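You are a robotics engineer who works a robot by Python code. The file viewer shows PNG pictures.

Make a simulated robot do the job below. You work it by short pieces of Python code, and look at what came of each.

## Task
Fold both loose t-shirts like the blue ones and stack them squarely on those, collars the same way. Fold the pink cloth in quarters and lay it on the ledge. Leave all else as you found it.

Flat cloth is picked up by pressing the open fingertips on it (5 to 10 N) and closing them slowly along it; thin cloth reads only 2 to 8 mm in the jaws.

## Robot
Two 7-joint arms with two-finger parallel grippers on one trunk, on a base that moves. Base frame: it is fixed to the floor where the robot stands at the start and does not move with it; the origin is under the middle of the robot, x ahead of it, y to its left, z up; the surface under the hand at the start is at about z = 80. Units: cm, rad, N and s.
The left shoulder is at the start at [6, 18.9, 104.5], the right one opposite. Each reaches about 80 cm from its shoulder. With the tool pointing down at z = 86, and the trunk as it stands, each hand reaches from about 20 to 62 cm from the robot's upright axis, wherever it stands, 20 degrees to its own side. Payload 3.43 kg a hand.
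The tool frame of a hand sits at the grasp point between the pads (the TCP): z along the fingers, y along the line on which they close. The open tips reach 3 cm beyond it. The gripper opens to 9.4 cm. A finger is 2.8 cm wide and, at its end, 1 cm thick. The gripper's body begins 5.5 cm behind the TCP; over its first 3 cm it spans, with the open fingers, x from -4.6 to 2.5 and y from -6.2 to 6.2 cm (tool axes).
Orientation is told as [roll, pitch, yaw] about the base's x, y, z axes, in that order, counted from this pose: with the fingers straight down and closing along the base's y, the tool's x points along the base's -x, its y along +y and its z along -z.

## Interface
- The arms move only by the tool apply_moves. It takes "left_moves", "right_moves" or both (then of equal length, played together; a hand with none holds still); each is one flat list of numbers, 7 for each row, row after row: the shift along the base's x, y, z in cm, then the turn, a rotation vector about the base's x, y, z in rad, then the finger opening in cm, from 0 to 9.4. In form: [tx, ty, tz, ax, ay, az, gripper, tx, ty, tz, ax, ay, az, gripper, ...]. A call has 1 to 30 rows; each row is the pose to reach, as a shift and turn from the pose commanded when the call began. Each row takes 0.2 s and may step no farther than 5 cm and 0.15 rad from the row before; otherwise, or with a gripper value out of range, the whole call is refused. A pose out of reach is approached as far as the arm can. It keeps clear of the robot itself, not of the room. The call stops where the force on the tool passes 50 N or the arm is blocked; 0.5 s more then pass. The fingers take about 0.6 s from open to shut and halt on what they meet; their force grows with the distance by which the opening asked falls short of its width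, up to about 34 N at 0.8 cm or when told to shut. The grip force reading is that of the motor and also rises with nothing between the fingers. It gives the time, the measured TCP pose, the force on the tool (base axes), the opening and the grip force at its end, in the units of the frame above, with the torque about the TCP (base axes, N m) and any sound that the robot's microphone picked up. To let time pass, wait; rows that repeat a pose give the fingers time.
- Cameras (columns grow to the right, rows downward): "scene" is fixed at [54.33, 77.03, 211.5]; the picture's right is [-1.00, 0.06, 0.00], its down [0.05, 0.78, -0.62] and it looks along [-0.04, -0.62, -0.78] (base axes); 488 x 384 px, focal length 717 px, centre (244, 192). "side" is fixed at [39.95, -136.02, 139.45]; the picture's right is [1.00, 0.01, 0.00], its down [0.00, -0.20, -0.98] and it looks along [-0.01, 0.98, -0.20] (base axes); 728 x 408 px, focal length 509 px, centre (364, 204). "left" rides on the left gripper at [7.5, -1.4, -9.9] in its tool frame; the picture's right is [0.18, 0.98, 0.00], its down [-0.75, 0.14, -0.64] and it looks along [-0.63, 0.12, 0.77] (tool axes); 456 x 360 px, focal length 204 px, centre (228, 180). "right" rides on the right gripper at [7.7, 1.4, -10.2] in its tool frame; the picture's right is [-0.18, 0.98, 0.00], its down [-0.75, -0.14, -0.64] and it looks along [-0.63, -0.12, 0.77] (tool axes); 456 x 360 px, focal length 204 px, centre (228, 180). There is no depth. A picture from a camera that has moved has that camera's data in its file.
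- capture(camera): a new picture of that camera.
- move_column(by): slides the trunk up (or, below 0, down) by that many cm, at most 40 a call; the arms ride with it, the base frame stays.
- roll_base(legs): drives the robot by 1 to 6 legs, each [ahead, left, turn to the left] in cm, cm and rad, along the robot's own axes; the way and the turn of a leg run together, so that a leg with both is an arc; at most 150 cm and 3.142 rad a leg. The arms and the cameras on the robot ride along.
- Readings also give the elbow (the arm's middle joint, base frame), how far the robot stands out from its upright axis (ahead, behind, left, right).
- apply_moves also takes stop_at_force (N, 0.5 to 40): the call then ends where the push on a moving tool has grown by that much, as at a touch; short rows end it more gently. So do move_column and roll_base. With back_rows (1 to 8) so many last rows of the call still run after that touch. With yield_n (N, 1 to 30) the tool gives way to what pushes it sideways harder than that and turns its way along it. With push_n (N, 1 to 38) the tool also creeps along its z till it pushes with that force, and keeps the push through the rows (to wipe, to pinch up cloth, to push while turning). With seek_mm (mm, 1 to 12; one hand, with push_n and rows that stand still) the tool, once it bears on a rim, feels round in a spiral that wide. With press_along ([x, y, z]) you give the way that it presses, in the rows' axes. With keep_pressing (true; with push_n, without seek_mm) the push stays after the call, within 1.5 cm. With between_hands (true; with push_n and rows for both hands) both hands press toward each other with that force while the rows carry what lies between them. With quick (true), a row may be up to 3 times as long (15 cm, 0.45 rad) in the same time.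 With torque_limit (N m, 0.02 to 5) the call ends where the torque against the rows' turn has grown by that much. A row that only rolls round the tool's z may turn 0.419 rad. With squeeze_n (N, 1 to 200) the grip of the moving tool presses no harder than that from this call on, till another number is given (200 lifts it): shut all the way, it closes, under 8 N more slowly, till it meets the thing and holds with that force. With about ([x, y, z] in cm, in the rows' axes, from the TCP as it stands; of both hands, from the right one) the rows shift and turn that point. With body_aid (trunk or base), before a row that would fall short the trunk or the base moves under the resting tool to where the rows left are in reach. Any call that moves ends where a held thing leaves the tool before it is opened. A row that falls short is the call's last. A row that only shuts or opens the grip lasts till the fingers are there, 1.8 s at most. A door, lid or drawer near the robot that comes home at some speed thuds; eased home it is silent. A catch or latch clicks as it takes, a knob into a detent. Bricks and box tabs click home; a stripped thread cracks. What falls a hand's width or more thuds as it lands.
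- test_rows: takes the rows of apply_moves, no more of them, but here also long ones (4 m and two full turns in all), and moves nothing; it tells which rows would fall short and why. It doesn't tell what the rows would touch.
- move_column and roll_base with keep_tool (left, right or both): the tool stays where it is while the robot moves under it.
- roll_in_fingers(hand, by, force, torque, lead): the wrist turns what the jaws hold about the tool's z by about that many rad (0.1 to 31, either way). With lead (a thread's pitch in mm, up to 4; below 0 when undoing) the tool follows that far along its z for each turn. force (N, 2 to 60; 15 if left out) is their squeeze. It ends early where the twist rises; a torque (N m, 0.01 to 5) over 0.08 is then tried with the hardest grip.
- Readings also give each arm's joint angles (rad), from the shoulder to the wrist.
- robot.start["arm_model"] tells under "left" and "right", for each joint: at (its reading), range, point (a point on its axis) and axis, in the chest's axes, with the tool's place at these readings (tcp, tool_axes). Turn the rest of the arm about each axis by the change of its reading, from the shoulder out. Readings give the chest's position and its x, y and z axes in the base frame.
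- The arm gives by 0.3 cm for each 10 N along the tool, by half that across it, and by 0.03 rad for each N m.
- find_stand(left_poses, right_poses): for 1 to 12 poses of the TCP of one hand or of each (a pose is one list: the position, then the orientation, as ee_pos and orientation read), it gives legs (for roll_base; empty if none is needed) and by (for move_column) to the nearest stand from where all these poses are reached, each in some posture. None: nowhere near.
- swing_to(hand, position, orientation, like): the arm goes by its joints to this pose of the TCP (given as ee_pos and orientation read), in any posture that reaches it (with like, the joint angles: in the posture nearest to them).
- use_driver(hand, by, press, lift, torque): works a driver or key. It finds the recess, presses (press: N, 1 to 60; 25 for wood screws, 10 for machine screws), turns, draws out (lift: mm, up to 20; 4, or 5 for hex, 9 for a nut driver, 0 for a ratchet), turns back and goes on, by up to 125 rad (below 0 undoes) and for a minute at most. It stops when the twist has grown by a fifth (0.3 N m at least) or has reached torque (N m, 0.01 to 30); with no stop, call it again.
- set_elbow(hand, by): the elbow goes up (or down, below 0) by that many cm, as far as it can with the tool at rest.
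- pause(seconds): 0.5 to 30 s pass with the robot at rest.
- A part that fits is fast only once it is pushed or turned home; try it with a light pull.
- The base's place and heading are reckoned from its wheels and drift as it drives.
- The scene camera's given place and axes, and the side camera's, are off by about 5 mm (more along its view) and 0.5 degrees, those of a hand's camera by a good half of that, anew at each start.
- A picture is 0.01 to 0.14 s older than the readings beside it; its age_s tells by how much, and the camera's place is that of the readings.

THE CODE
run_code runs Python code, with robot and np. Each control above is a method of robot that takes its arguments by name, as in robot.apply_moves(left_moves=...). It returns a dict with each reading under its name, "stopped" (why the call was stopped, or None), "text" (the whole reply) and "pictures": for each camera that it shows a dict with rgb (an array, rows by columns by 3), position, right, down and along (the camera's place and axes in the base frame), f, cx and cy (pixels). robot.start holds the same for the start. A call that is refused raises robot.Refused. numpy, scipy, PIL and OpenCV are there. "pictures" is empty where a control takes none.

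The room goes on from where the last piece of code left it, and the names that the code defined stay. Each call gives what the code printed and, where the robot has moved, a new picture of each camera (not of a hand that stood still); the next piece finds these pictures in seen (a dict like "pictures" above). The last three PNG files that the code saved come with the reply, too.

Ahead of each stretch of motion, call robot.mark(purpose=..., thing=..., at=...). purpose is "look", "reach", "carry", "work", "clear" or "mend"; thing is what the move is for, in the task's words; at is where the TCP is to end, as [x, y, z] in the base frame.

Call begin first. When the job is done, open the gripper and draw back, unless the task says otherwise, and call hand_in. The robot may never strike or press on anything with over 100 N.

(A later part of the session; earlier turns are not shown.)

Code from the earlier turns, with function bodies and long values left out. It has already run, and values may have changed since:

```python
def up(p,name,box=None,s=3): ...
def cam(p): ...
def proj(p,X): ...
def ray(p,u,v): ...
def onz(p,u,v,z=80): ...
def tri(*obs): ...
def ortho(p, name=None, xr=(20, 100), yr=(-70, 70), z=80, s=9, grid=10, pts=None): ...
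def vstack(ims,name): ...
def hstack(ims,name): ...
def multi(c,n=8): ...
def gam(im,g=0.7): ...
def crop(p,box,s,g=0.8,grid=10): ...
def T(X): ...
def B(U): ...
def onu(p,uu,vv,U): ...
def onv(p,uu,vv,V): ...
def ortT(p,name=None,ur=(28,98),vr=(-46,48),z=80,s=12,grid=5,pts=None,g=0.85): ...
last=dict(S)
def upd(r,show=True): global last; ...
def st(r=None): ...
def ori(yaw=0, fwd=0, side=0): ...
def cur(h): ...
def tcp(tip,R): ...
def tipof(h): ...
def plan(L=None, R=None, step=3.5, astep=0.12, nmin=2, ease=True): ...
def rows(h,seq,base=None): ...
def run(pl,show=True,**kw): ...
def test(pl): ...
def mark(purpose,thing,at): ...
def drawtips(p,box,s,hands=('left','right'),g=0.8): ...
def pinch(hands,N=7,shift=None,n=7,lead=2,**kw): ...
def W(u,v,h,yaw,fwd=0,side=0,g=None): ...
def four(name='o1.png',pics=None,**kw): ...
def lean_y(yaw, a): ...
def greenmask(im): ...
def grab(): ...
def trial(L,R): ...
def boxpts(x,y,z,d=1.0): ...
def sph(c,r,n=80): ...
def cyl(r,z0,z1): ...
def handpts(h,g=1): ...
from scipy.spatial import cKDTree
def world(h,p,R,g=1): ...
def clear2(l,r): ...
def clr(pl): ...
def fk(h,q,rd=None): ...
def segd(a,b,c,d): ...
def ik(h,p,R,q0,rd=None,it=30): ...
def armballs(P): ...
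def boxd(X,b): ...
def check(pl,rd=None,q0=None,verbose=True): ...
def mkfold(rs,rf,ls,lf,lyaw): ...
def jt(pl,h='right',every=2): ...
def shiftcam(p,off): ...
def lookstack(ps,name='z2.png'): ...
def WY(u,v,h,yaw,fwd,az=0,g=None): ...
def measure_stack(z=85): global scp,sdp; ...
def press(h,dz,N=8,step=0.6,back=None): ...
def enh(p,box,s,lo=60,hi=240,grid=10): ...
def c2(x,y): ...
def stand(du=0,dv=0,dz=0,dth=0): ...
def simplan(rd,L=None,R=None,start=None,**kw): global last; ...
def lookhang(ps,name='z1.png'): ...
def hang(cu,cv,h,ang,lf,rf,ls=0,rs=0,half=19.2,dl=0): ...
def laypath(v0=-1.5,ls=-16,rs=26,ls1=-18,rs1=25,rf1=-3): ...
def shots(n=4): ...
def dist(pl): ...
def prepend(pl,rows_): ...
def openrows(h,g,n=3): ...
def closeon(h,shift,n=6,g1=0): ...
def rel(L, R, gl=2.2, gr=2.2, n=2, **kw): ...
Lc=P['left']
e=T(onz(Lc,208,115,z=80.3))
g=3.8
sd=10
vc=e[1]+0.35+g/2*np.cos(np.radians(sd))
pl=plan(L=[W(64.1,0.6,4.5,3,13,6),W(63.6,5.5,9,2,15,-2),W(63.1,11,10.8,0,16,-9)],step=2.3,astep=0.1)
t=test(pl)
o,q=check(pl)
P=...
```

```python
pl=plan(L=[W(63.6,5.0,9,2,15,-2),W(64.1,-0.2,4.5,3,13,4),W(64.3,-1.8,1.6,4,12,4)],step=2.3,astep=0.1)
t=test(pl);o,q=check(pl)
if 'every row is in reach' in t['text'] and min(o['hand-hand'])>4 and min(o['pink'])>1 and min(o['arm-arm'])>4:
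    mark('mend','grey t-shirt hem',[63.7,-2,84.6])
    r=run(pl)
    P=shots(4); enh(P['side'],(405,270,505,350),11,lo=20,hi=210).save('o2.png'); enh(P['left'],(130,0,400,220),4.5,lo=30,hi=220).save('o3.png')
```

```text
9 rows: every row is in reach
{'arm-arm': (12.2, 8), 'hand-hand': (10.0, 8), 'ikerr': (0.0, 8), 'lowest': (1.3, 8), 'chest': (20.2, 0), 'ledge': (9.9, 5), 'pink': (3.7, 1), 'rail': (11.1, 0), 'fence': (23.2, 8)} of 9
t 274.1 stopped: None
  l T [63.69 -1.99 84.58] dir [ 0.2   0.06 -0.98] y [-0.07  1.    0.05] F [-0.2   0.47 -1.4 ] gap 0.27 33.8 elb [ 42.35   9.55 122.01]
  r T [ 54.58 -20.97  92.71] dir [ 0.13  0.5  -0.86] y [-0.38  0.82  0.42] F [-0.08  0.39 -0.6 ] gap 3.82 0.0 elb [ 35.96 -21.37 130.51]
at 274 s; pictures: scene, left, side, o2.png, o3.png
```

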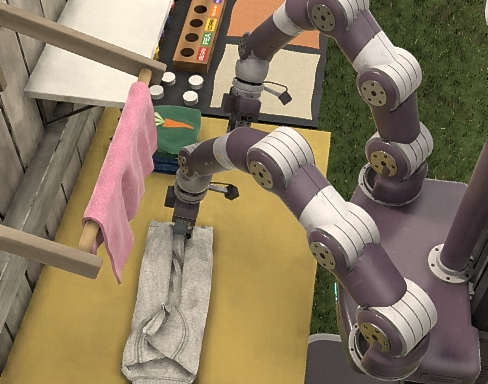

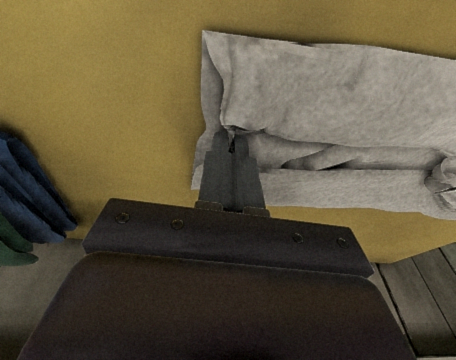

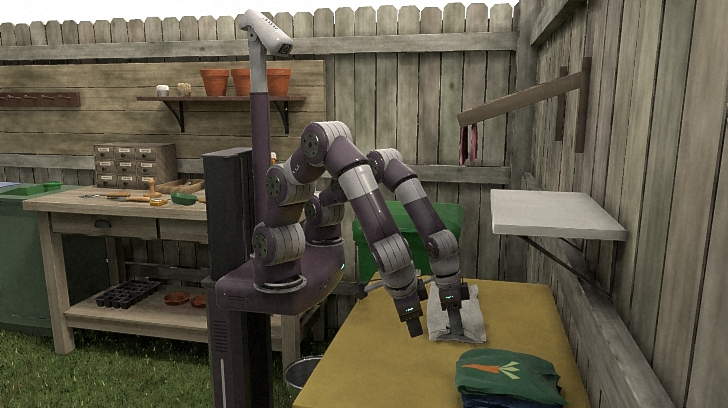

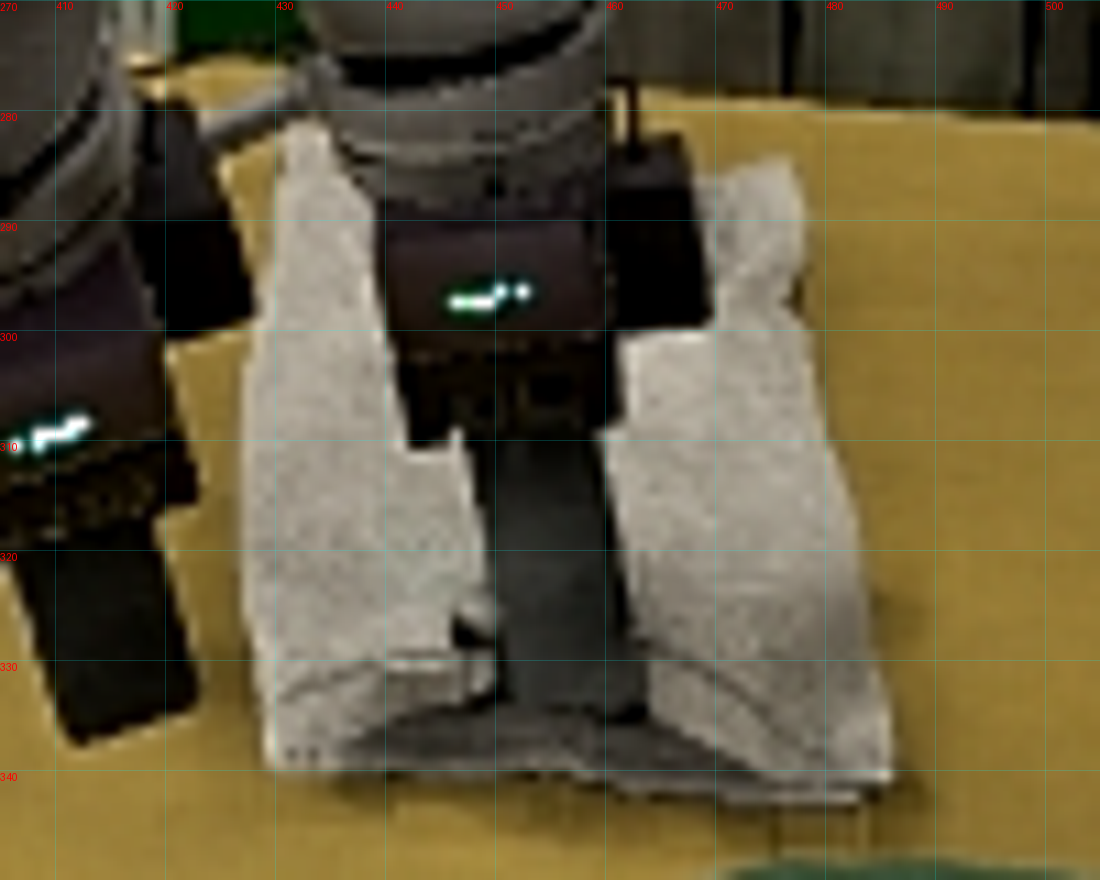

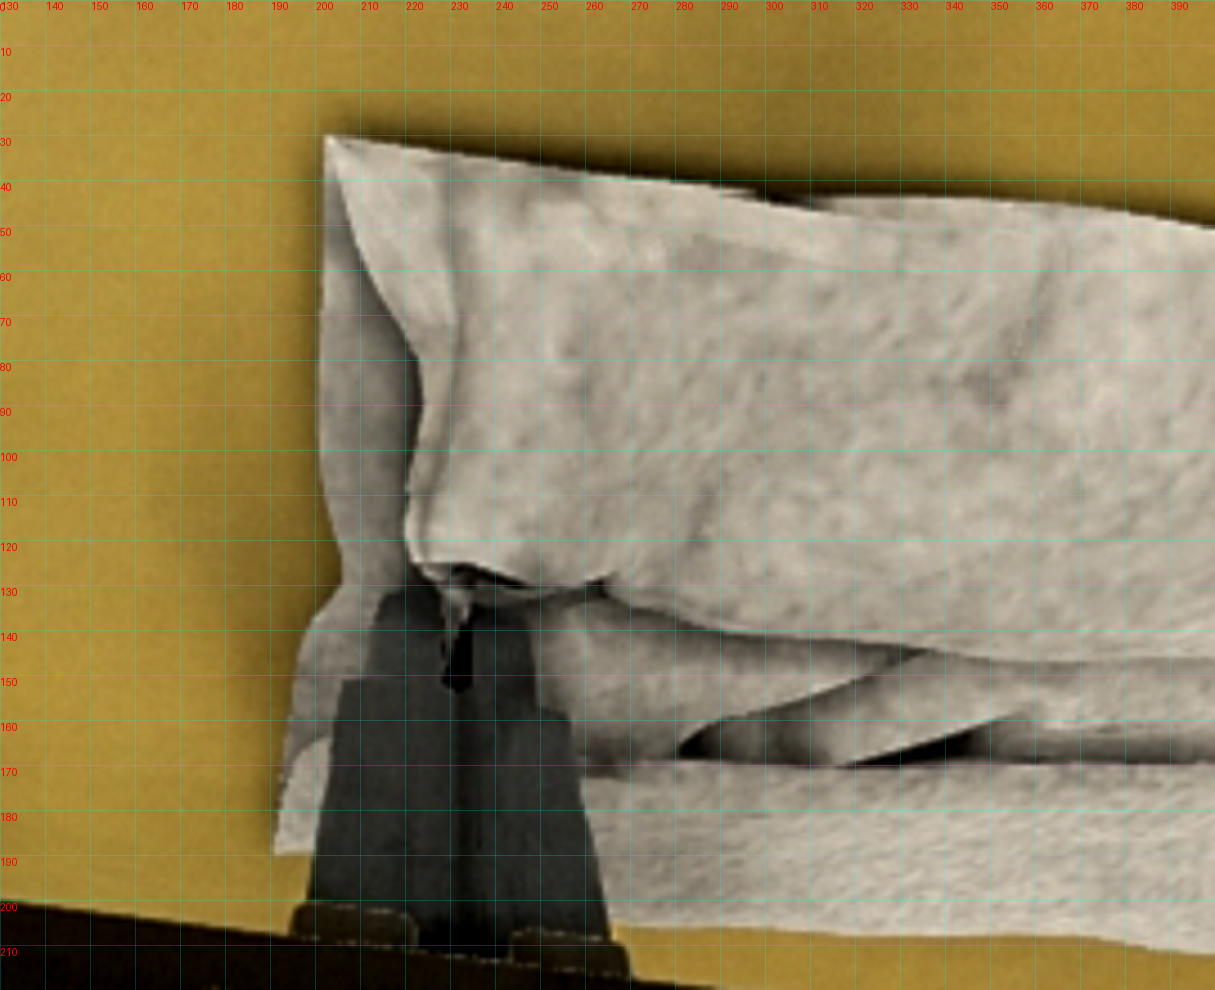

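```python
import io,contextlib
def quiet(f,*a,**k):
    with contextlib.redirect_stdout(io.StringIO()): return f(*a,**k)
def summ(o): return {k:round(float(max(v) if k=='ikerr' else min(v)),1) for k,v in o.items() if k in('arm-arm','hand-hand','ikerr','lowest','pink','ledge','chest')}
Lc=P['left']; print(T(onz(Lc,202,30,80.4)),T(onz(Lc,191,189,80.4)))
for du in (0,4):
  rd=stand(du,0,0)
  for nm,(ly0,ly1,lf0,lf1,rf0,rf1) in {'A':(0,-15,6,6,28,30),'B':(-10,-25,6,4,32,34),'C':(-176,-165,8,8,18,22)}.items():
    o,q=quiet(simplan,rd,L=[W(67,-2,6,ly0*0.3,lf0+4,0),W(69,-2,6,ly0*0.7,lf0+4,0),W(70.3,-2,0.6,ly0,lf0,0)],R=[W(55,-12,8,10,rf0,15),W(57,-6,6,5,rf0,5),W(59,-2.8,0.9,2,rf0,0)])
    s0={k:round(float(v[-1]),1) for k,v in o.items() if k in ('arm-arm','hand-hand','ikerr')}
    o2,q2=quiet(simplan,rd,L=[W(70,3,8,ly0,lf0+2,-6),W(69,14,11,(ly0+ly1)/2,lf1+4,-14),W(68.1,25,8,ly1,lf1+2,-20),W(67.7,31,3,ly1,lf1,-22)],R=[W(58.7,2.4,8,2,rf0,8),W(57.7,13.8,11,0,rf1,18),W(56.8,25,8,0,rf1,26),W(56.4,31,3,0,rf1,28)],start=q)
    print(du,nm,s0,summ(o2),q2['left'].round(1),q2['right'].round(1))
```

```text
[58.12 -4.69 80.4 ] [72.28 -3.65 80.4 ]
0 A {'arm-arm': 3.6, 'hand-hand': 0.6, 'ikerr': 0.0} {'arm-arm': 3.4, 'hand-hand': 0.2, 'ikerr': 0.0, 'lowest': 1.1, 'chest': 10.6, 'ledge': 5.5, 'pink': -2.1} [ 0.3  0.9 -0.   1.6  0.6  0.8 -1. ] [-0.9  0.2  1.4  0.7  2.3 -0.1 -1.4]
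0 B {'arm-arm': 4.3, 'hand-hand': 1.1, 'ikerr': 0.0} {'arm-arm': 4.3, 'hand-hand': 0.9, 'ikerr': 0.0, 'lowest': 1.0, 'chest': 10.1, 'ledge': 5.4, 'pink': -2.4} [ 0.3  0.9 -0.   1.5  0.5  0.9 -1.1] [-0.9  0.2  1.4  0.8  1.6 -0.2 -0.7]
0 C {'arm-arm': 1.6, 'hand-hand': 3.2, 'ikerr': 0.0} {'arm-arm': 2.4, 'hand-hand': 3.0, 'ikerr': 5.7, 'lowest': 1.2, 'chest': 11.8, 'ledge': 5.8, 'pink': -1.6} [ 0.2  0.2  1.4  0.4  0.2  1.  -3. ] [-0.9  1.1 -0.5  2.   2.9  0.1 -2. ]
4 A {'arm-arm': 3.6, 'hand-hand': 0.6, 'ikerr': 0.0} {'arm-arm': 3.4, 'hand-hand': 0.2, 'ikerr': 0.0, 'lowest': 1.1, 'chest': 6.6, 'ledge': 5.5, 'pink': -2.7} [ 0.3  0.8  0.   1.7  0.6  0.7 -1.1] [-1.   0.1  1.3  1.   1.5 -0.2 -0.6]
4 B {'arm-arm': 3.4, 'hand-hand': 1.1, 'ikerr': 3.3} {'arm-arm': 3.6, 'hand-hand': 0.2, 'ikerr': 1.8, 'lowest': 1.0, 'chest': 6.1, 'ledge': 5.4, 'pink': -2.9} [ 0.3  0.8  0.   1.7  0.6  0.8 -1.2] [-1.   0.1  1.4  1.   1.3 -0.2 -0.4]
4 C {'arm-arm': 2.9, 'hand-hand': 3.2, 'ikerr': 0.0} {'arm-arm': 3.4, 'hand-hand': 3.0, 'ikerr': 5.9, 'lowest': 1.2, 'chest': 7.8, 'ledge': 5.8, 'pink': -2.1} [ 0.2  0.   1.7  0.4  0.2  1.  -3. ] [-0.9  1.  -0.5  2.1  2.9  0.2 -2. ]
at 274 s; pictures: none, as the robot has not moved
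```

```python
import itertools,time
def hh(Lw,Rw,gl=0.5,gr=0.5):
    a=world('left',Lw[0],Lw[1],gl); b=world('right',Rw[0],Rw[1],gr)
    return cKDTree(a).query(b)[0].min(), b[:,2].min()-80
for ly in (0,-20,25,40):
    print(ly,[ (rf,ry,round(hh(W(70.9,-2,0.6,ly,8,0),W(59.3,-2.5,0.9,ry,rf,0),3,0.5)[0],1)) for rf in (22,32,40) for ry in (0,-25,25)])
print('top')
for ly in (0,-20,20):
    print(ly,[ (rf,ls,rs,round(hh(W(69.3,14,9,ly,15,ls),W(57.7,14,9,0,rf,rs))[0],1)) for rf in (32,40) for ls,rs in ((-12,15),(-22,25))])
print('end')
for ly in (0,-20,-40):
    print(ly,[ (rf,ls,rs,round(hh(W(68,31,3,ly,8,ls),W(56.4,31,3,0,rf,rs),2.4,2.4)[0],1)) for rf in (28,38) for ls,rs in ((-15,20),(-24,30))])
```

```text
0 [(22, 0, np.float64(0.2)), (22, -25, np.float64(0.3)), (22, 25, np.float64(0.0)), (32, 0, np.float64(0.9)), (32, -25, np.float64(0.7)), (32, 25, np.float64(0.8)), (40, 0, np.float64(2.1)), (40, -25, np.float64(1.8)), (40, 25, np.float64(2.0))]
-20 [(22, 0, np.float64(0.2)), (22, -25, np.float64(0.2)), (22, 25, np.float64(0.3)), (32, 0, np.float64(0.9)), (32, -25, np.float64(1.2)), (32, 25, np.float64(1.0)), (40, 0, np.float64(2.1)), (40, -25, np.float64(2.3)), (40, 25, np.float64(2.1))]
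25 [(22, 0, np.float64(1.5)), (22, -25, np.float64(1.7)), (22, 25, np.float64(1.0)), (32, 0, np.float64(2.8)), (32, -25, np.float64(3.2)), (32, 25, np.float64(2.7)), (40, 0, np.float64(4.0)), (40, -25, np.float64(4.4)), (40, 25, np.float64(3.9))]
40 [(22, 0, np.float64(3.7)), (22, -25, np.float64(3.7)), (22, 25, np.float64(3.0)), (32, 0, np.float64(4.9)), (32, -25, np.float64(5.2)), (32, 25, np.float64(4.5)), (40, 0, np.float64(6.0)), (40, -25, np.float64(6.4)), (40, 25, np.float64(5.7))]
top
0 [(32, -12, 15, np.float64(0.3)), (32, -22, 25, np.float64(1.8)), (40, -12, 15, np.float64(1.0)), (40, -22, 25, np.float64(2.9))]
-20 [(32, -12, 15, np.float64(1.2)), (32, -22, 25, np.float64(4.0)), (40, -12, 15, np.float64(2.4)), (40, -22, 25, np.float64(4.5))]
20 [(32, -12, 15, np.float64(0.5)), (32, -22, 25, np.float64(2.1)), (40, -12, 15, np.float64(1.7)), (40, -22, 25, np.float64(2.9))]
end
0 [(28, -15, 20, np.float64(2.3)), (28, -24, 30, np.float64(3.8)), (38, -15, 20, np.float64(3.3)), (38, -24, 30, np.float64(5.0))]
-20 [(28, -15, 20, np.float64(3.1)), (28, -24, 30, np.float64(5.6)), (38, -15, 20, np.float64(4.4)), (38, -24, 30, np.float64(6.6))]
-40 [(28, -15, 20, np.float64(5.4)), (28, -24, 30, np.float64(7.0)), (38, -15, 20, np.float64(6.6)), (38, -24, 30, np.float64(7.4))]
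at 274 s; pictures: none, as the robot has not moved
```

```python
def trial(du,Ls,Rs,Lf,Rf,show=True):
    rd=stand(du,0,0)
    o,q=quiet(simplan,rd,L=Ls,R=Rs)
    o2,q2=quiet(simplan,rd,L=Lf,R=Rf,start=q,step=2.4,astep=0.11)
    print(summ(o),'\n',summ(o2),q2['left'].round(1),q2['right'].round(1))
    if show:
        for k in ('hand-hand','arm-arm','pink','ikerr'): print('  ',k,np.round(o2[k],1))
Ls=[W(64.6,-3,4,8,12,2,3),W(68.5,-2.6,5,28,11,0,3),W(70.4,-2.1,0.7,40,9,0,3)]
Rs=[W(53,-14,8,12,22,18,3),W(56.5,-6,5,4,24,5,3),W(59.3,-2.8,0.9,2,23,0,3)]
for (a,b,c,d) in [((32,10,-6),(5,15,-20),(-15,12,-24),(-24,7,-24))]:
  for (e,f,g_,h_) in [((2,34,3),(0,40,20),(0,36,28),(0,32,30)),((-10,36,0),(-15,42,14),(-10,38,26),(0,32,30))]:
    Lf=[W(70.0,1.5,6.5,*a),W(69,14,9,*b),W(68.1,25,7,*c),W(67.7,31,3,*d)]
    Rf=[W(58.8,0.9,6.5,*e),W(57.8,13.8,9,*f),W(56.9,25,7,*g_),W(56.5,31,3,*h_)]
    trial(0,Ls,Rs,Lf,Rf)
```

```text
{'arm-arm': 3.7, 'hand-hand': 0.4, 'ikerr': 0.0, 'lowest': 0.4, 'chest': 8.3, 'ledge': 5.9, 'pink': 5.2} 
 {'arm-arm': 4.5, 'hand-hand': 1.1, 'ikerr': 0.0, 'lowest': 1.0, 'chest': 10.4, 'ledge': 6.0, 'pink': 0.3} [ 0.3  0.9  0.   1.5  0.6  0.8 -1.2] [-0.9  0.3  1.2  1.   1.  -0.1 -0.1]
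   hand-hand [3.1 2.8 2.8 2.4 2.  1.5 1.1 1.1 1.9 2.2 2.5 2.9 3.5 4.3 5.  5.6 6.2 6.4]
   arm-arm [ 4.5  6.   6.1  5.8  5.2  5.   5.1  5.5  6.2  7.   7.7  8.4  9.1  9.9 10.1  9.4  8.8  8.6]
   pink [4.7 3.3 1.7 0.5 0.3 0.3 0.5 0.6 0.8 0.9 1.1 1.2 1.3 1.6 1.8 2.1 2.6 3. ]
   ikerr [0. 0. 0. 0. 0. 0. 0. 0. 0. 0. 0. 0. 0. 0. 0. 0. 0. 0.]
{'arm-arm': 3.7, 'hand-hand': 0.4, 'ikerr': 0.0, 'lowest': 0.4, 'chest': 8.3, 'ledge': 5.9, 'pink': 5.2} 
 {'arm-arm': 4.5, 'hand-hand': 1.1, 'ikerr': 0.0, 'lowest': 1.0, 'chest': 10.2, 'ledge': 6.0, 'pink': 0.3} [ 0.3  0.9  0.   1.5  0.6  0.8 -1.2] [-0.9  0.2  1.3  0.9  1.3 -0.1 -0.4]
   hand-hand [3.1 3.  3.2 3.2 2.4 1.6 1.1 1.2 1.6 1.5 1.8 2.4 3.3 4.2 4.9 5.6 6.1 6.4]
   arm-arm [4.5 6.2 6.6 6.6 5.8 5.4 5.2 5.4 6.  6.6 7.2 8.  8.8 9.7 9.8 9.4 9.  8.9]
   pink [4.7 3.3 1.7 0.5 0.3 0.3 0.5 0.5 0.7 0.9 1.1 1.2 1.3 1.6 1.8 2.1 2.6 3. ]
   ikerr [0. 0. 0. 0. 0. 0. 0. 0. 0. 0. 0. 0. 0. 0. 0. 0. 0. 0.]
at 274 s; pictures: none, as the robot has not moved
```

```python
Ls=[W(64.6,-3,4,10,12,2,3),W(68.5,-2.6,5,36,11,0,3),W(70.4,-2.1,0.7,44,9,0,3)]
Rs=[W(52,-17,9,14,20,22,3),W(54.5,-8,5.5,4,25,8,3),W(59.3,-2.8,0.9,2,23,0,3)]
for (a,b,c,d) in [((44,10,-5),(42,15,-19),(18,12,-26),(-22,7,-25))]:
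  for (e,f,g_,h_) in [((2,32,3),(0,38,20),(0,38,31),(0,33,32))]:
    Lf=[W(70.0,1.5,6.5,*a),W(69,14,9,*b),W(68.1,25,7,*c),W(67.7,31,3,*d)]
    Rf=[W(58.8,0.9,6.5,*e),W(57.8,13.8,9,*f),W(56.9,25,7,*g_),W(56.5,31,3,*h_)]
    trial(0,Ls,Rs,Lf,Rf)
pl=rel(Ls,None,n=2); pr=plan(L=Ls,R=Rs); 
pl=plan(L=Ls+Lf,R=Rs+Rf,step=2.6); t=test(pl)
```

```text
{'arm-arm': 3.8, 'hand-hand': 2.6, 'ikerr': 0.0, 'lowest': 0.4, 'chest': 7.6, 'ledge': 5.9, 'pink': 5.1} 
 {'arm-arm': 4.5, 'hand-hand': 3.0, 'ikerr': 0.0, 'lowest': 0.9, 'chest': 10.2, 'ledge': 5.9, 'pink': 0.1} [ 0.3  0.9  0.1  1.5  0.6  0.8 -1.2] [-0.9  0.2  1.4  0.8  1.  -0.1 -0.1]
   hand-hand [3.5 3.9 4.  3.9 3.8 3.7 3.7 3.6 3.4 3.1 3.  3.2 3.6 3.9 4.  4.1 4.6 5.1 5.7 6.4 6.7]
   arm-arm [ 4.5  5.9  6.9  7.1  6.9  6.7  6.6  6.6  6.9  6.9  7.   7.3  7.8  8.5  9.   9.4 10.  10.   9.7  9.6  9.6]
   pink [4.8 3.4 1.7 0.4 0.1 0.2 0.3 0.4 0.7 0.9 1.2 1.3 1.5 1.8 2.  2.2 2.3 2.5 2.9 3.1 3.2]
   ikerr [0. 0. 0. 0. 0. 0. 0. 0. 0. 0. 0. 0. 0. 0. 0. 0. 0. 0. 0. 0. 0.]
29 rows: every row is in reach
at 274 s; pictures: scene, side
```

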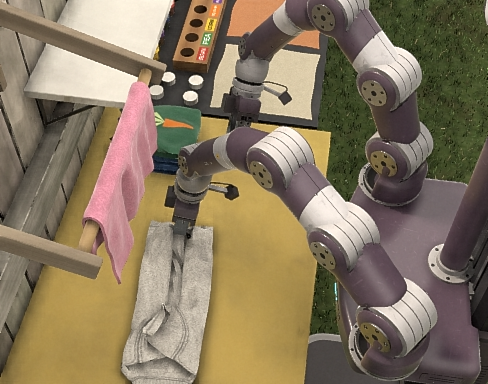

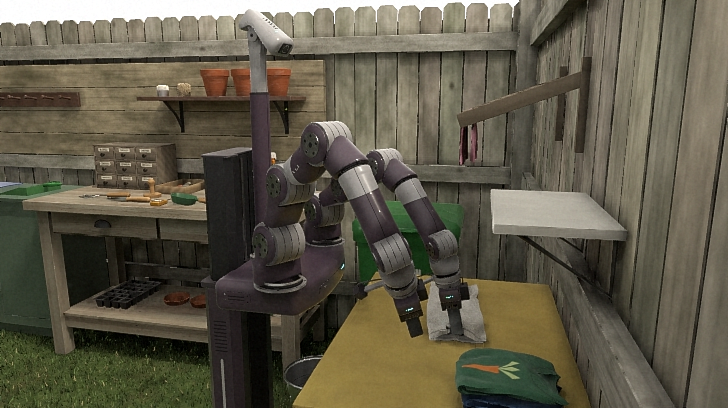

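```python
Ls=[W(64.5,-3.2,1.7,5,12,3,2.4),W(65.2,-3.8,4.2,12,12,2,3.2),W(69.2,-2.2,5,36,11,0,3.2),W(71.1,-1.3,0.9,44,9,0,3.2)]
Rs=[W(54.2,-19,10,19,10,29,3.2),W(52.5,-16,9,13,20,21,3.2),W(54.5,-8,5.5,4,25,8,3.2),W(59.4,-2.7,1.2,3,23,0,3.2)]
pl=rel(Ls,Rs,gr=3.2,n=2,step=2.8,astep=0.11)
t=test(pl);o,q=check(pl); print(np.round(o['hand-hand'],1))
if 'every row is in reach' in t['text'] and min(o['hand-hand'])>2.4 and min(o['pink'])>1 and min(o['arm-arm'])>3.4:
    mark('reach','grey t-shirt hem corners',[70.6,-1.3,84])
    r=run(pl)
    P=shots(3); hstack([enh(P['left'],(150,70,310,210),4.5,lo=30,hi=220),enh(P['right'],(150,70,310,210),4.5,lo=30,hi=220)],'o1.png')
```

```text
13 rows: every row is in reach
{'arm-arm': (4.2, 12), 'hand-hand': (2.9, 7), 'ikerr': (0.0, 3), 'lowest': (0.6, 12), 'chest': (8.1, 5), 'ledge': (5.6, 9), 'pink': (4.4, 10), 'rail': (12.1, 8), 'fence': (15.5, 12)} of 13
[10.3 10.3  8.6  7.   6.2  4.4  3.4  2.9  3.8  4.2  3.9  3.6  3.7]
t 277.7 stopped: None
  l T [70.59 -1.31 84.12] dir [ 0.16  0.   -0.99] y [-0.69  0.72 -0.11] F [ 0.46 -0.72  2.3 ] gap 3.16 0.0 elb [ 46.25  10.88 116.99]
  r T [58.19 -2.7  84.16] dir [ 0.39  0.   -0.92] y [-0.05  1.   -0.02] F [-0.65  0.17 -0.4 ] gap 3.24 0.0 elb [ 36.43  -6.87 126.4 ]
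at 278 s; pictures: scene, right, left, side, o1.png
```

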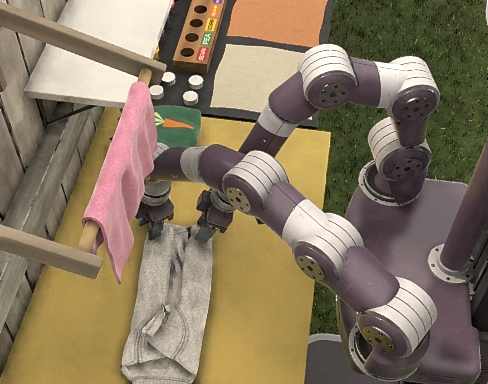

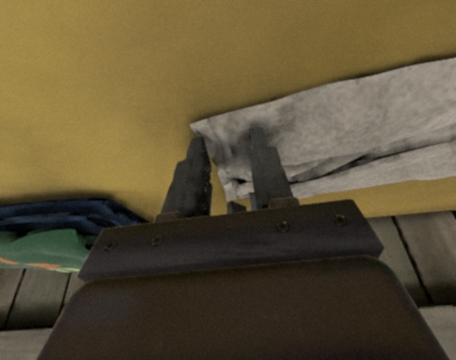

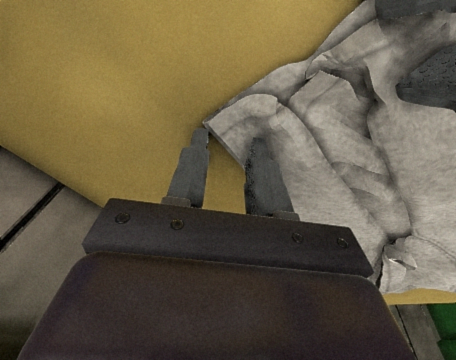

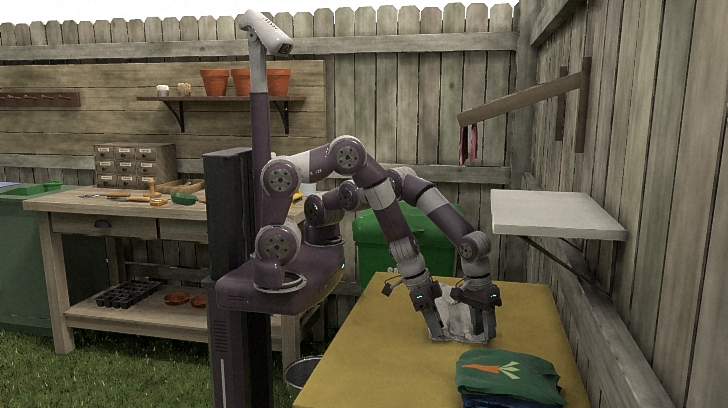

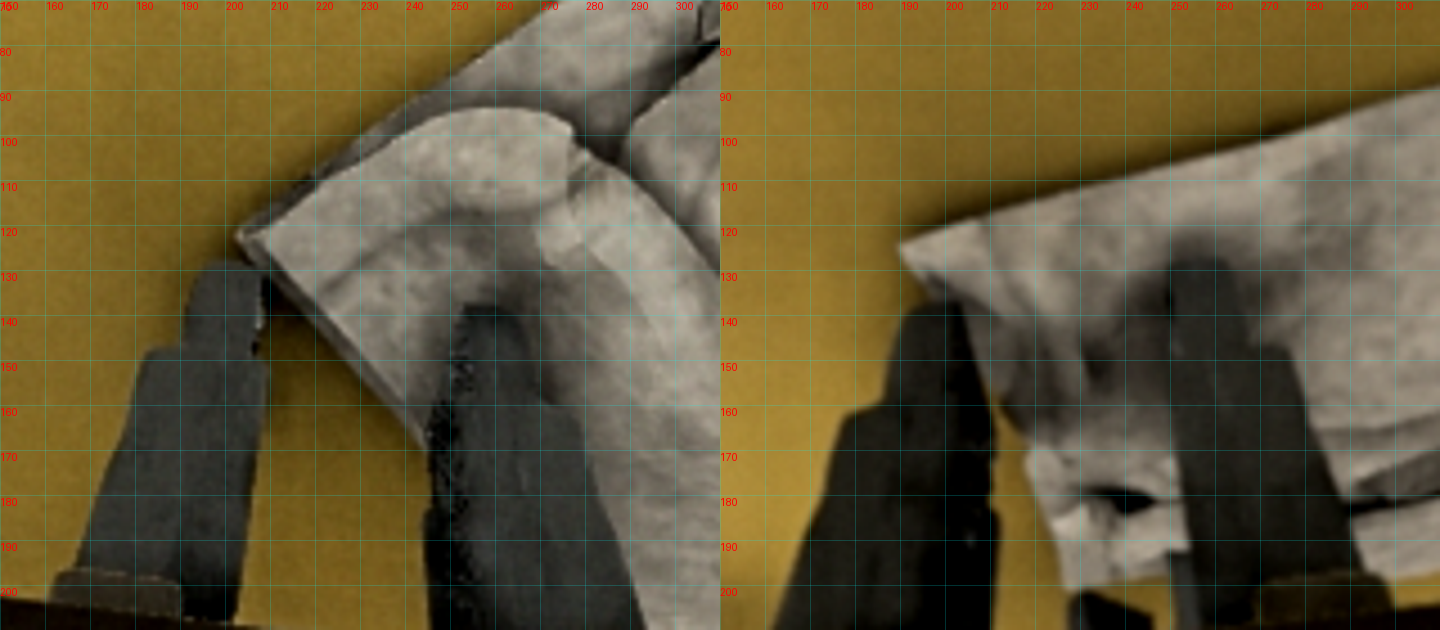

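```python
print(last['left_joint angles'])
pl=plan(L=[W(70.8,-1.6,1.5,42,8,3,3.2),W(70.4,-1.9,0.85,40,7,5,3.2)],R=[W(59.3,-2.7,1.2,3,24,1,3.2),W(59.1,-2.7,1.1,3,25,2,3.2)],step=1.0,nmin=3)
t=test(pl);o,q=check(pl); print(q['left'].round(2))
if 'every row is in reach' in t['text'] and min(o['hand-hand'])>2.4 and min(o['arm-arm'])>3.2:
    r=run(pl,show=False)
    a=enh(multi('left',2),(150,70,310,210),3,lo=30,hi=220)
    r=pinch(['left','right'],N=7,shift={'left':[-0.6,0.75,0],'right':[0,1.1,0]},n=7,lead=2,press_along=[0,0,-1])
    print(tipof('left'),tipof('right'))
    P=shots(3); hstack([a,enh(P['left'],(150,70,310,210),3,lo=30,hi=220),enh(P['right'],(150,70,310,210),3,lo=30,hi=220)],'o1.png')
```

```text
[-0.531, 1.159, -0.115, 1.129, -0.11, 0.836, 1.363]
3 rows: left hand would fall short: row 3 (row 3: joint 6 at its end (1 is at the shoulder); short by 0.4 cm and 0.017 rad; the last pose is in reach with the trunk moved by 5.0 cm; with body_aid the robot looks for a place from which the rows are in reach)
{'arm-arm': (3.8, 2), 'hand-hand': (4.0, 0), 'ikerr': (0.2, 2), 'lowest': (0.6, 2), 'chest': (13.9, 2), 'ledge': (7.4, 0), 'pink': (5.2, 0), 'rail': (14.4, 0), 'fence': (15.6, 0)} of 3
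[-0.57  1.26 -0.21  1.07 -0.17  0.96  1.35]
at 278 s; pictures: scene, side
```

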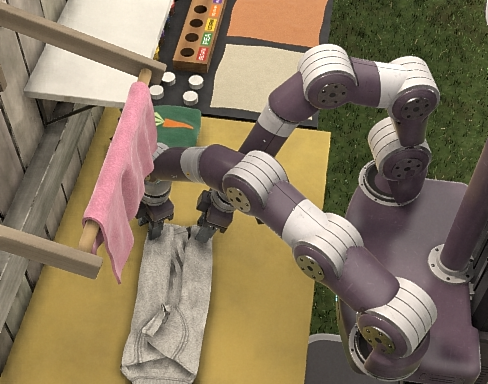

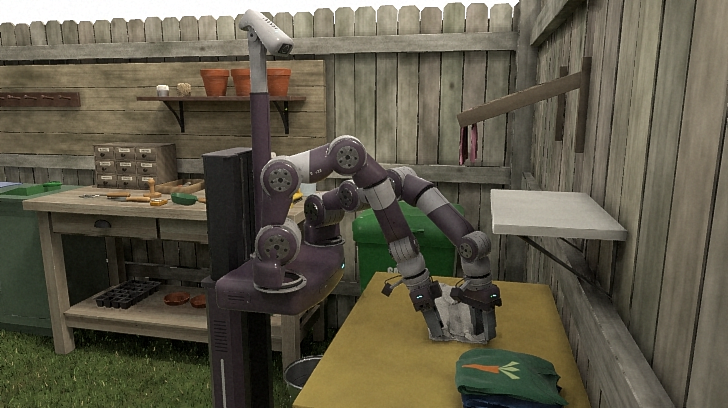

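```python
pl=plan(L=[W(70.8,-1.6,1.5,41,9,2,3.2),W(70.4,-1.9,0.85,38,8.5,4,3.2)],R=[W(59.3,-2.7,1.2,3,24,1,3.2),W(59.1,-2.7,1.1,3,25,2,3.2)],step=1.0,nmin=3)
t=test(pl);o,q=check(pl); print(q['left'].round(2))
if 'every row is in reach' in t['text'] and min(o['hand-hand'])>2.4 and min(o['arm-arm'])>3.2:
    r=run(pl,show=False)
    a=enh(multi('left',2),(150,70,310,210),3,lo=30,hi=220)
    r=pinch(['left','right'],N=7,shift={'left':[-0.6,0.75,0],'right':[0,1.1,0]},n=7,lead=2,press_along=[0,0,-1])
    print(tipof('left'),tipof('right'))
    P=shots(3); hstack([a,enh(P['left'],(150,70,310,210),3,lo=30,hi=220),enh(P['right'],(150,70,310,210),3,lo=30,hi=220)],'o1.png')
```

```text
3 rows: every row is in reach
{'arm-arm': (3.9, 2), 'hand-hand': (3.7, 2), 'ikerr': (0.0, 0), 'lowest': (0.6, 2), 'chest': (13.9, 2), 'ledge': (7.5, 0), 'pink': (5.1, 0), 'rail': (14.3, 0), 'fence': (15.7, 0)} of 3
[-0.57  1.2  -0.13  1.07 -0.17  0.92  1.33]
t 281.5 stopped: None
  l T [69.46 -1.53 83.85] dir [ 0.15  0.07 -0.99] y [-0.61  0.79 -0.04] F [ 0.63 -2.01  6.8 ] gap 0.27 5.9 elb [ 45.83   9.96 116.8 ]
  r T [57.87 -1.72 83.53] dir [ 0.43  0.03 -0.9 ] y [-0.06  1.    0.01] F [ 0.54 -2.03  6.9 ] gap 0.35 4.7 elb [ 34.83  -6.98 124.9 ]
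[69.9  -1.33 80.89] [59.15 -1.64 80.82]
at 281 s; pictures: scene, right, left, side, o1.png
```

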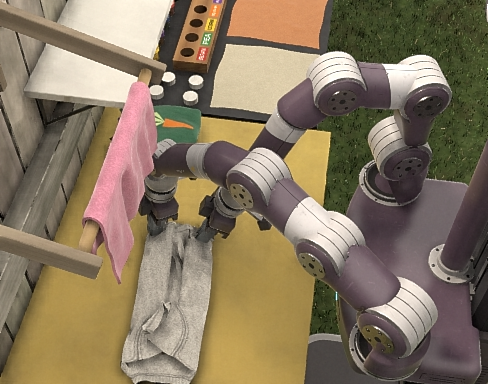

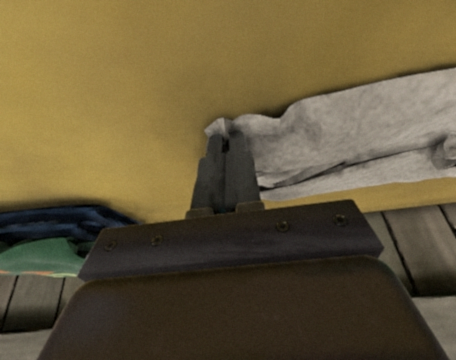

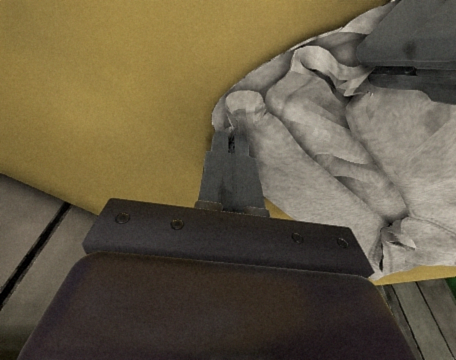

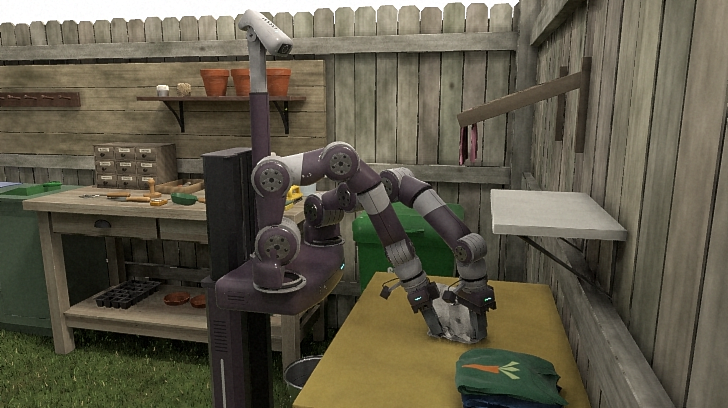

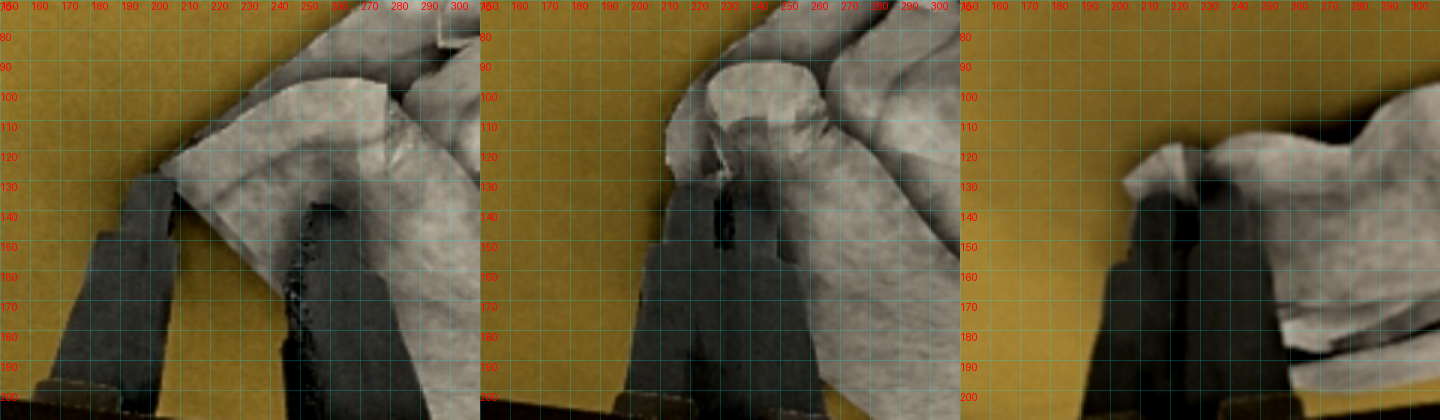

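```python
Lf=[W(70.0,1.5,6.3,42,13,-5),W(69.2,12,8.8,42,17,-18),W(68.2,25,7,18,13,-26),W(67.9,31,3,-22,7,-25)]
Rf=[W(58.3,0.9,6.3,2,34,4),W(57.3,11.7,8.8,0,39,19),W(56.3,25,7,0,38,31),W(56.0,31,3,0,33,32)]
pl=plan(L=Lf,R=Rf,step=2.4,astep=0.11)
t=test(pl);o,q=check(pl)
for k in ('hand-hand','arm-arm','pink'): print('  ',k,np.round(o[k],1))
vs=[p[1] for p,R,g in pl['left']]; k=int(np.searchsorted(vs,13)); print(k,len(vs))
plA={h:s[:k] for h,s in pl.items()}
if 'every row is in reach' in t['text'] and min(o['hand-hand'])>2.4 and min(o['arm-arm'])>3.2 and min(o['pink'])>0:
    mark('work','grey t-shirt hem',[67.5,32.3,85.8])
    r=run(plA)
    P=shots(4); enh(P['side'],(395,255,505,345),11,lo=20,hi=210).save('o2.png')
```

```text
21 rows: every row is in reach
{'arm-arm': (4.6, 0), 'hand-hand': (3.1, 9), 'ikerr': (0.0, 17), 'lowest': (1.3, 0), 'chest': (9.7, 13), 'ledge': (6.6, 2), 'pink': (0.9, 4), 'rail': (9.2, 6), 'fence': (16.9, 0)} of 21
   hand-hand [3.8 3.7 3.7 3.7 3.7 3.7 3.7 3.6 3.3 3.1 3.1 3.3 3.9 4.2 4.3 4.5 4.9 5.4 6.1 6.8 7.1]
   arm-arm [ 4.6  6.5  7.   7.2  7.1  7.   7.   7.2  7.2  7.3  7.4  7.8  8.2  8.9  9.4  9.8 10.   9.6  9.3  9.2  9.2]
   pink [5.3 3.7 2.2 1.  0.9 0.9 1.  1.2 1.4 1.6 1.7 1.8 1.9 2.1 2.2 2.4 2.4 2.6 2.9 3.2 3.2]
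8 21
t 284.2 stopped: None
  l T [68.34 12.47 91.14] dir [ 0.28 -0.29 -0.91] y [-0.61  0.68 -0.4 ] F [-0.01 -0.41 -0.7 ] gap 0.27 5.3 elb [ 42.43  22.03 128.31]
  r T [55.58 10.26 90.79] dir [ 0.61  0.29 -0.74] y [-0.11  0.95  0.29] F [-0.03  0.61 -0.2 ] gap 0.35 3.8 elb [ 28.64  -5.86 126.89]
at 284 s; pictures: scene, right, left, side, o2.png
```

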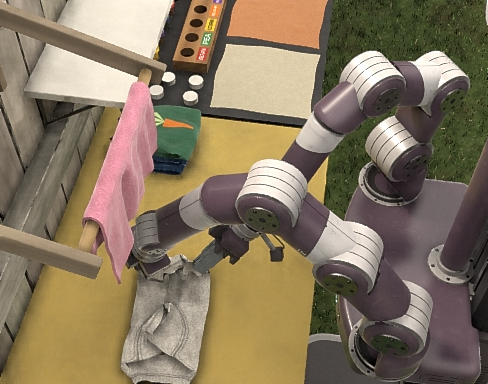

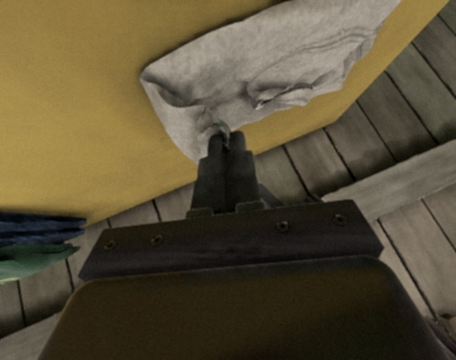

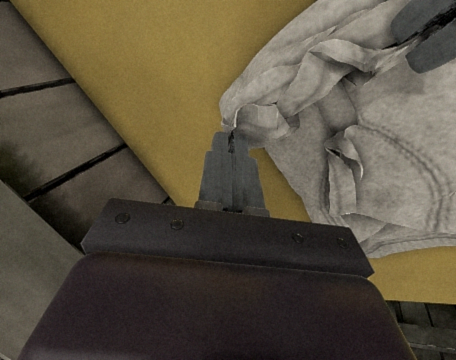

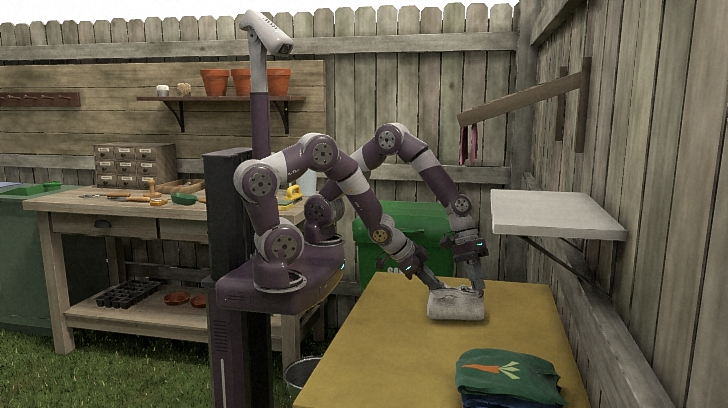

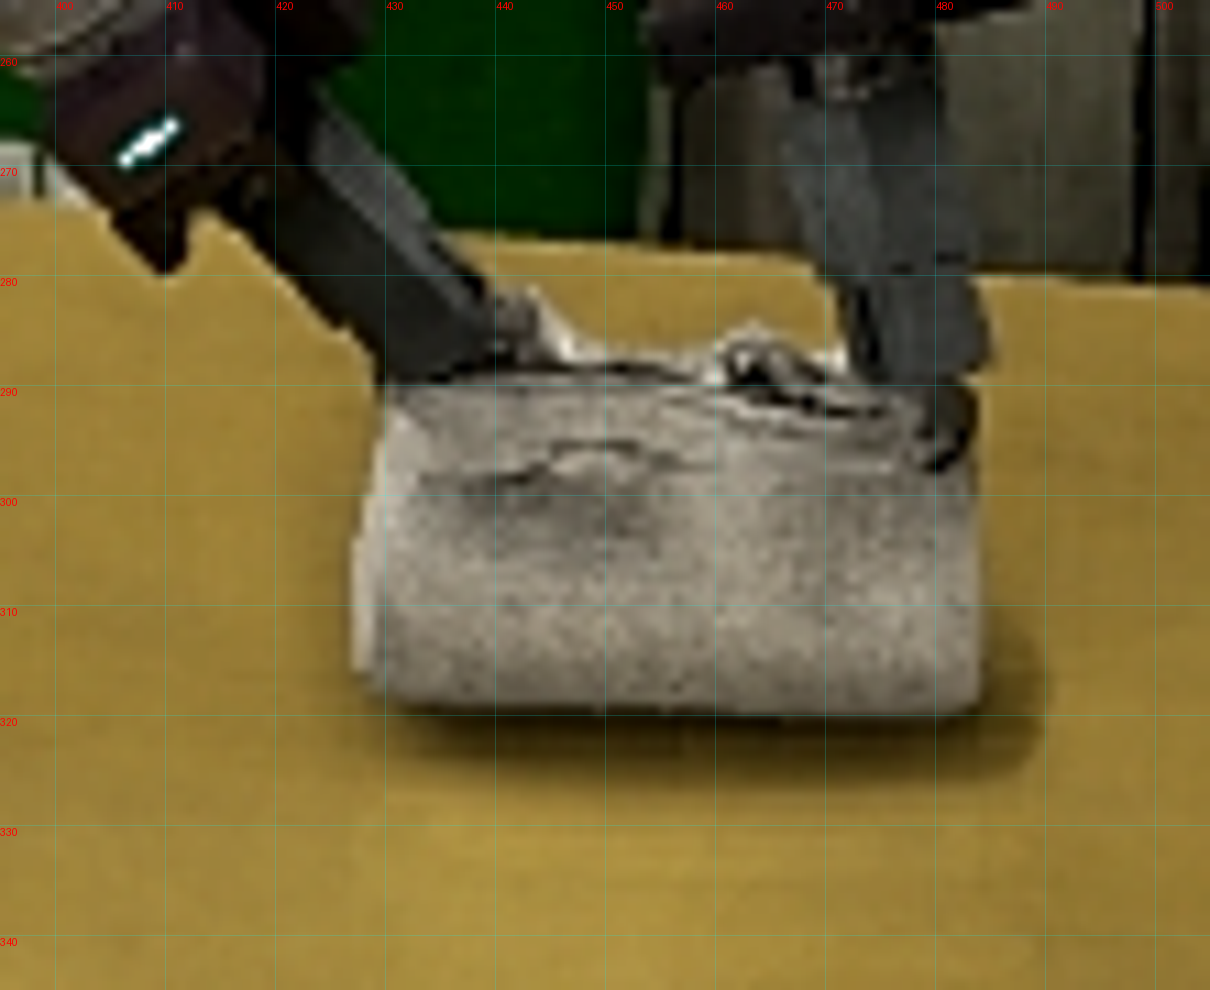

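```python
four(pics=P,ur=(48,76),vr=(0,42),z=80.7,s=16)
```

```text
at 284 s; pictures: o1.png
```

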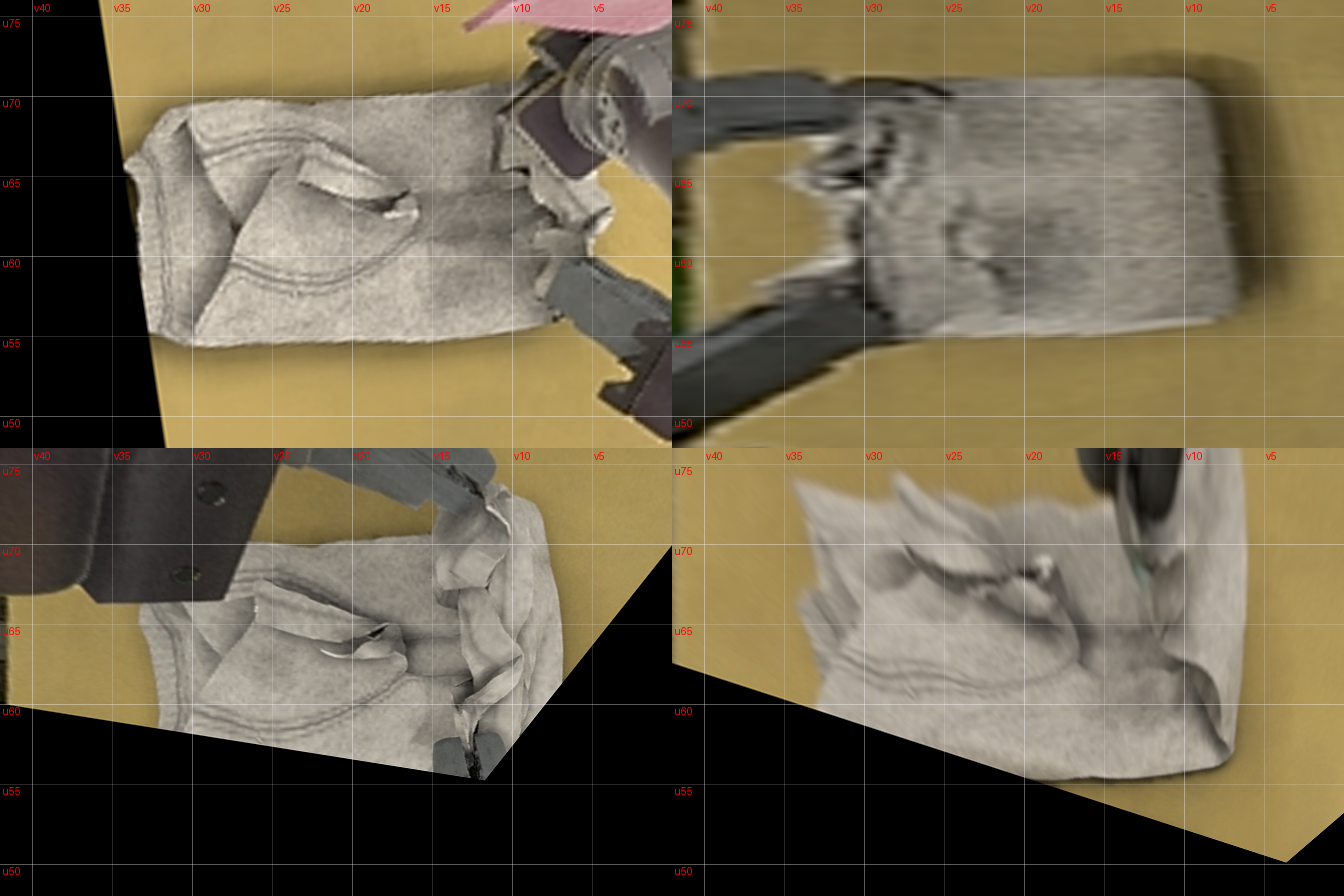

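```python
Lf=[W(68.4,23.2,7.2,16,13,-26),W(68.0,28.9,3.1,-20,7,-25)]
Rf=[W(56.5,22.6,7.2,0,38,31),W(56.1,28.1,3.0,0,33,32)]
pl=plan(L=Lf,R=Rf,step=2.4,astep=0.11)
t=test(pl);o,q=check(pl)
for k in ('hand-hand','arm-arm','pink'): print('  ',k,np.round(o[k],1))
if 'every row is in reach' in t['text'] and min(o['hand-hand'])>2.4 and min(o['arm-arm'])>3.2 and min(o['pink'])>0:
    mark('work','grey t-shirt hem',[67.6,30.2,85.9])
    r=run(pl); print(last['left_joint angles'],last['right_joint angles'])
    P=shots(4); enh(P['side'],(395,255,505,335),11,lo=20,hi=210).save('o2.png'); four(pics=P,ur=(48,76),vr=(0,42),z=81.5,s=16)
```

```text
12 rows: every row is in reach
{'arm-arm': (7.0, 0), 'hand-hand': (2.9, 1), 'ikerr': (0.0, 0), 'lowest': (1.8, 11), 'chest': (9.8, 5), 'ledge': (20.9, 0), 'pink': (1.5, 0), 'rail': (9.2, 1), 'fence': (18.4, 11)} of 12
   hand-hand [3.2 2.9 3.  3.5 4.1 4.5 4.7 5.2 5.8 6.5 7.2 7.5]
   arm-arm [ 7.   7.1  7.3  7.8  8.6  9.6 10.1 10.7 11.4 11.2 11.  11. ]
   pink [1.5 1.6 1.6 1.7 1.8 1.9 2.  2.1 2.1 2.3 2.6 2.7]
t 287.2 stopped: None
  l T [67.59 30.21 85.91] dir [ 0.12 -0.42 -0.9 ] y [ 0.36  0.86 -0.36] F [-0.38 -1.1  -0.8 ] gap 0.27 5.7 elb [ 45.67  33.26 122.88]
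  r T [54.48 26.71 85.19] dir [ 0.52  0.5  -0.69] y [-0.15  0.85  0.5 ] F [-0.04  0.2  -0.1 ] gap 0.35 3.9 elb [ 32.75   3.19 120.69]
[0.276, 0.824, 0.103, 1.515, 0.644, 0.815, -1.103] [-0.878, 0.201, 1.168, 1.223, 0.33, -0.269, 0.529]
at 288 s; pictures: scene, right, left, side, o2.png, o1.png
```

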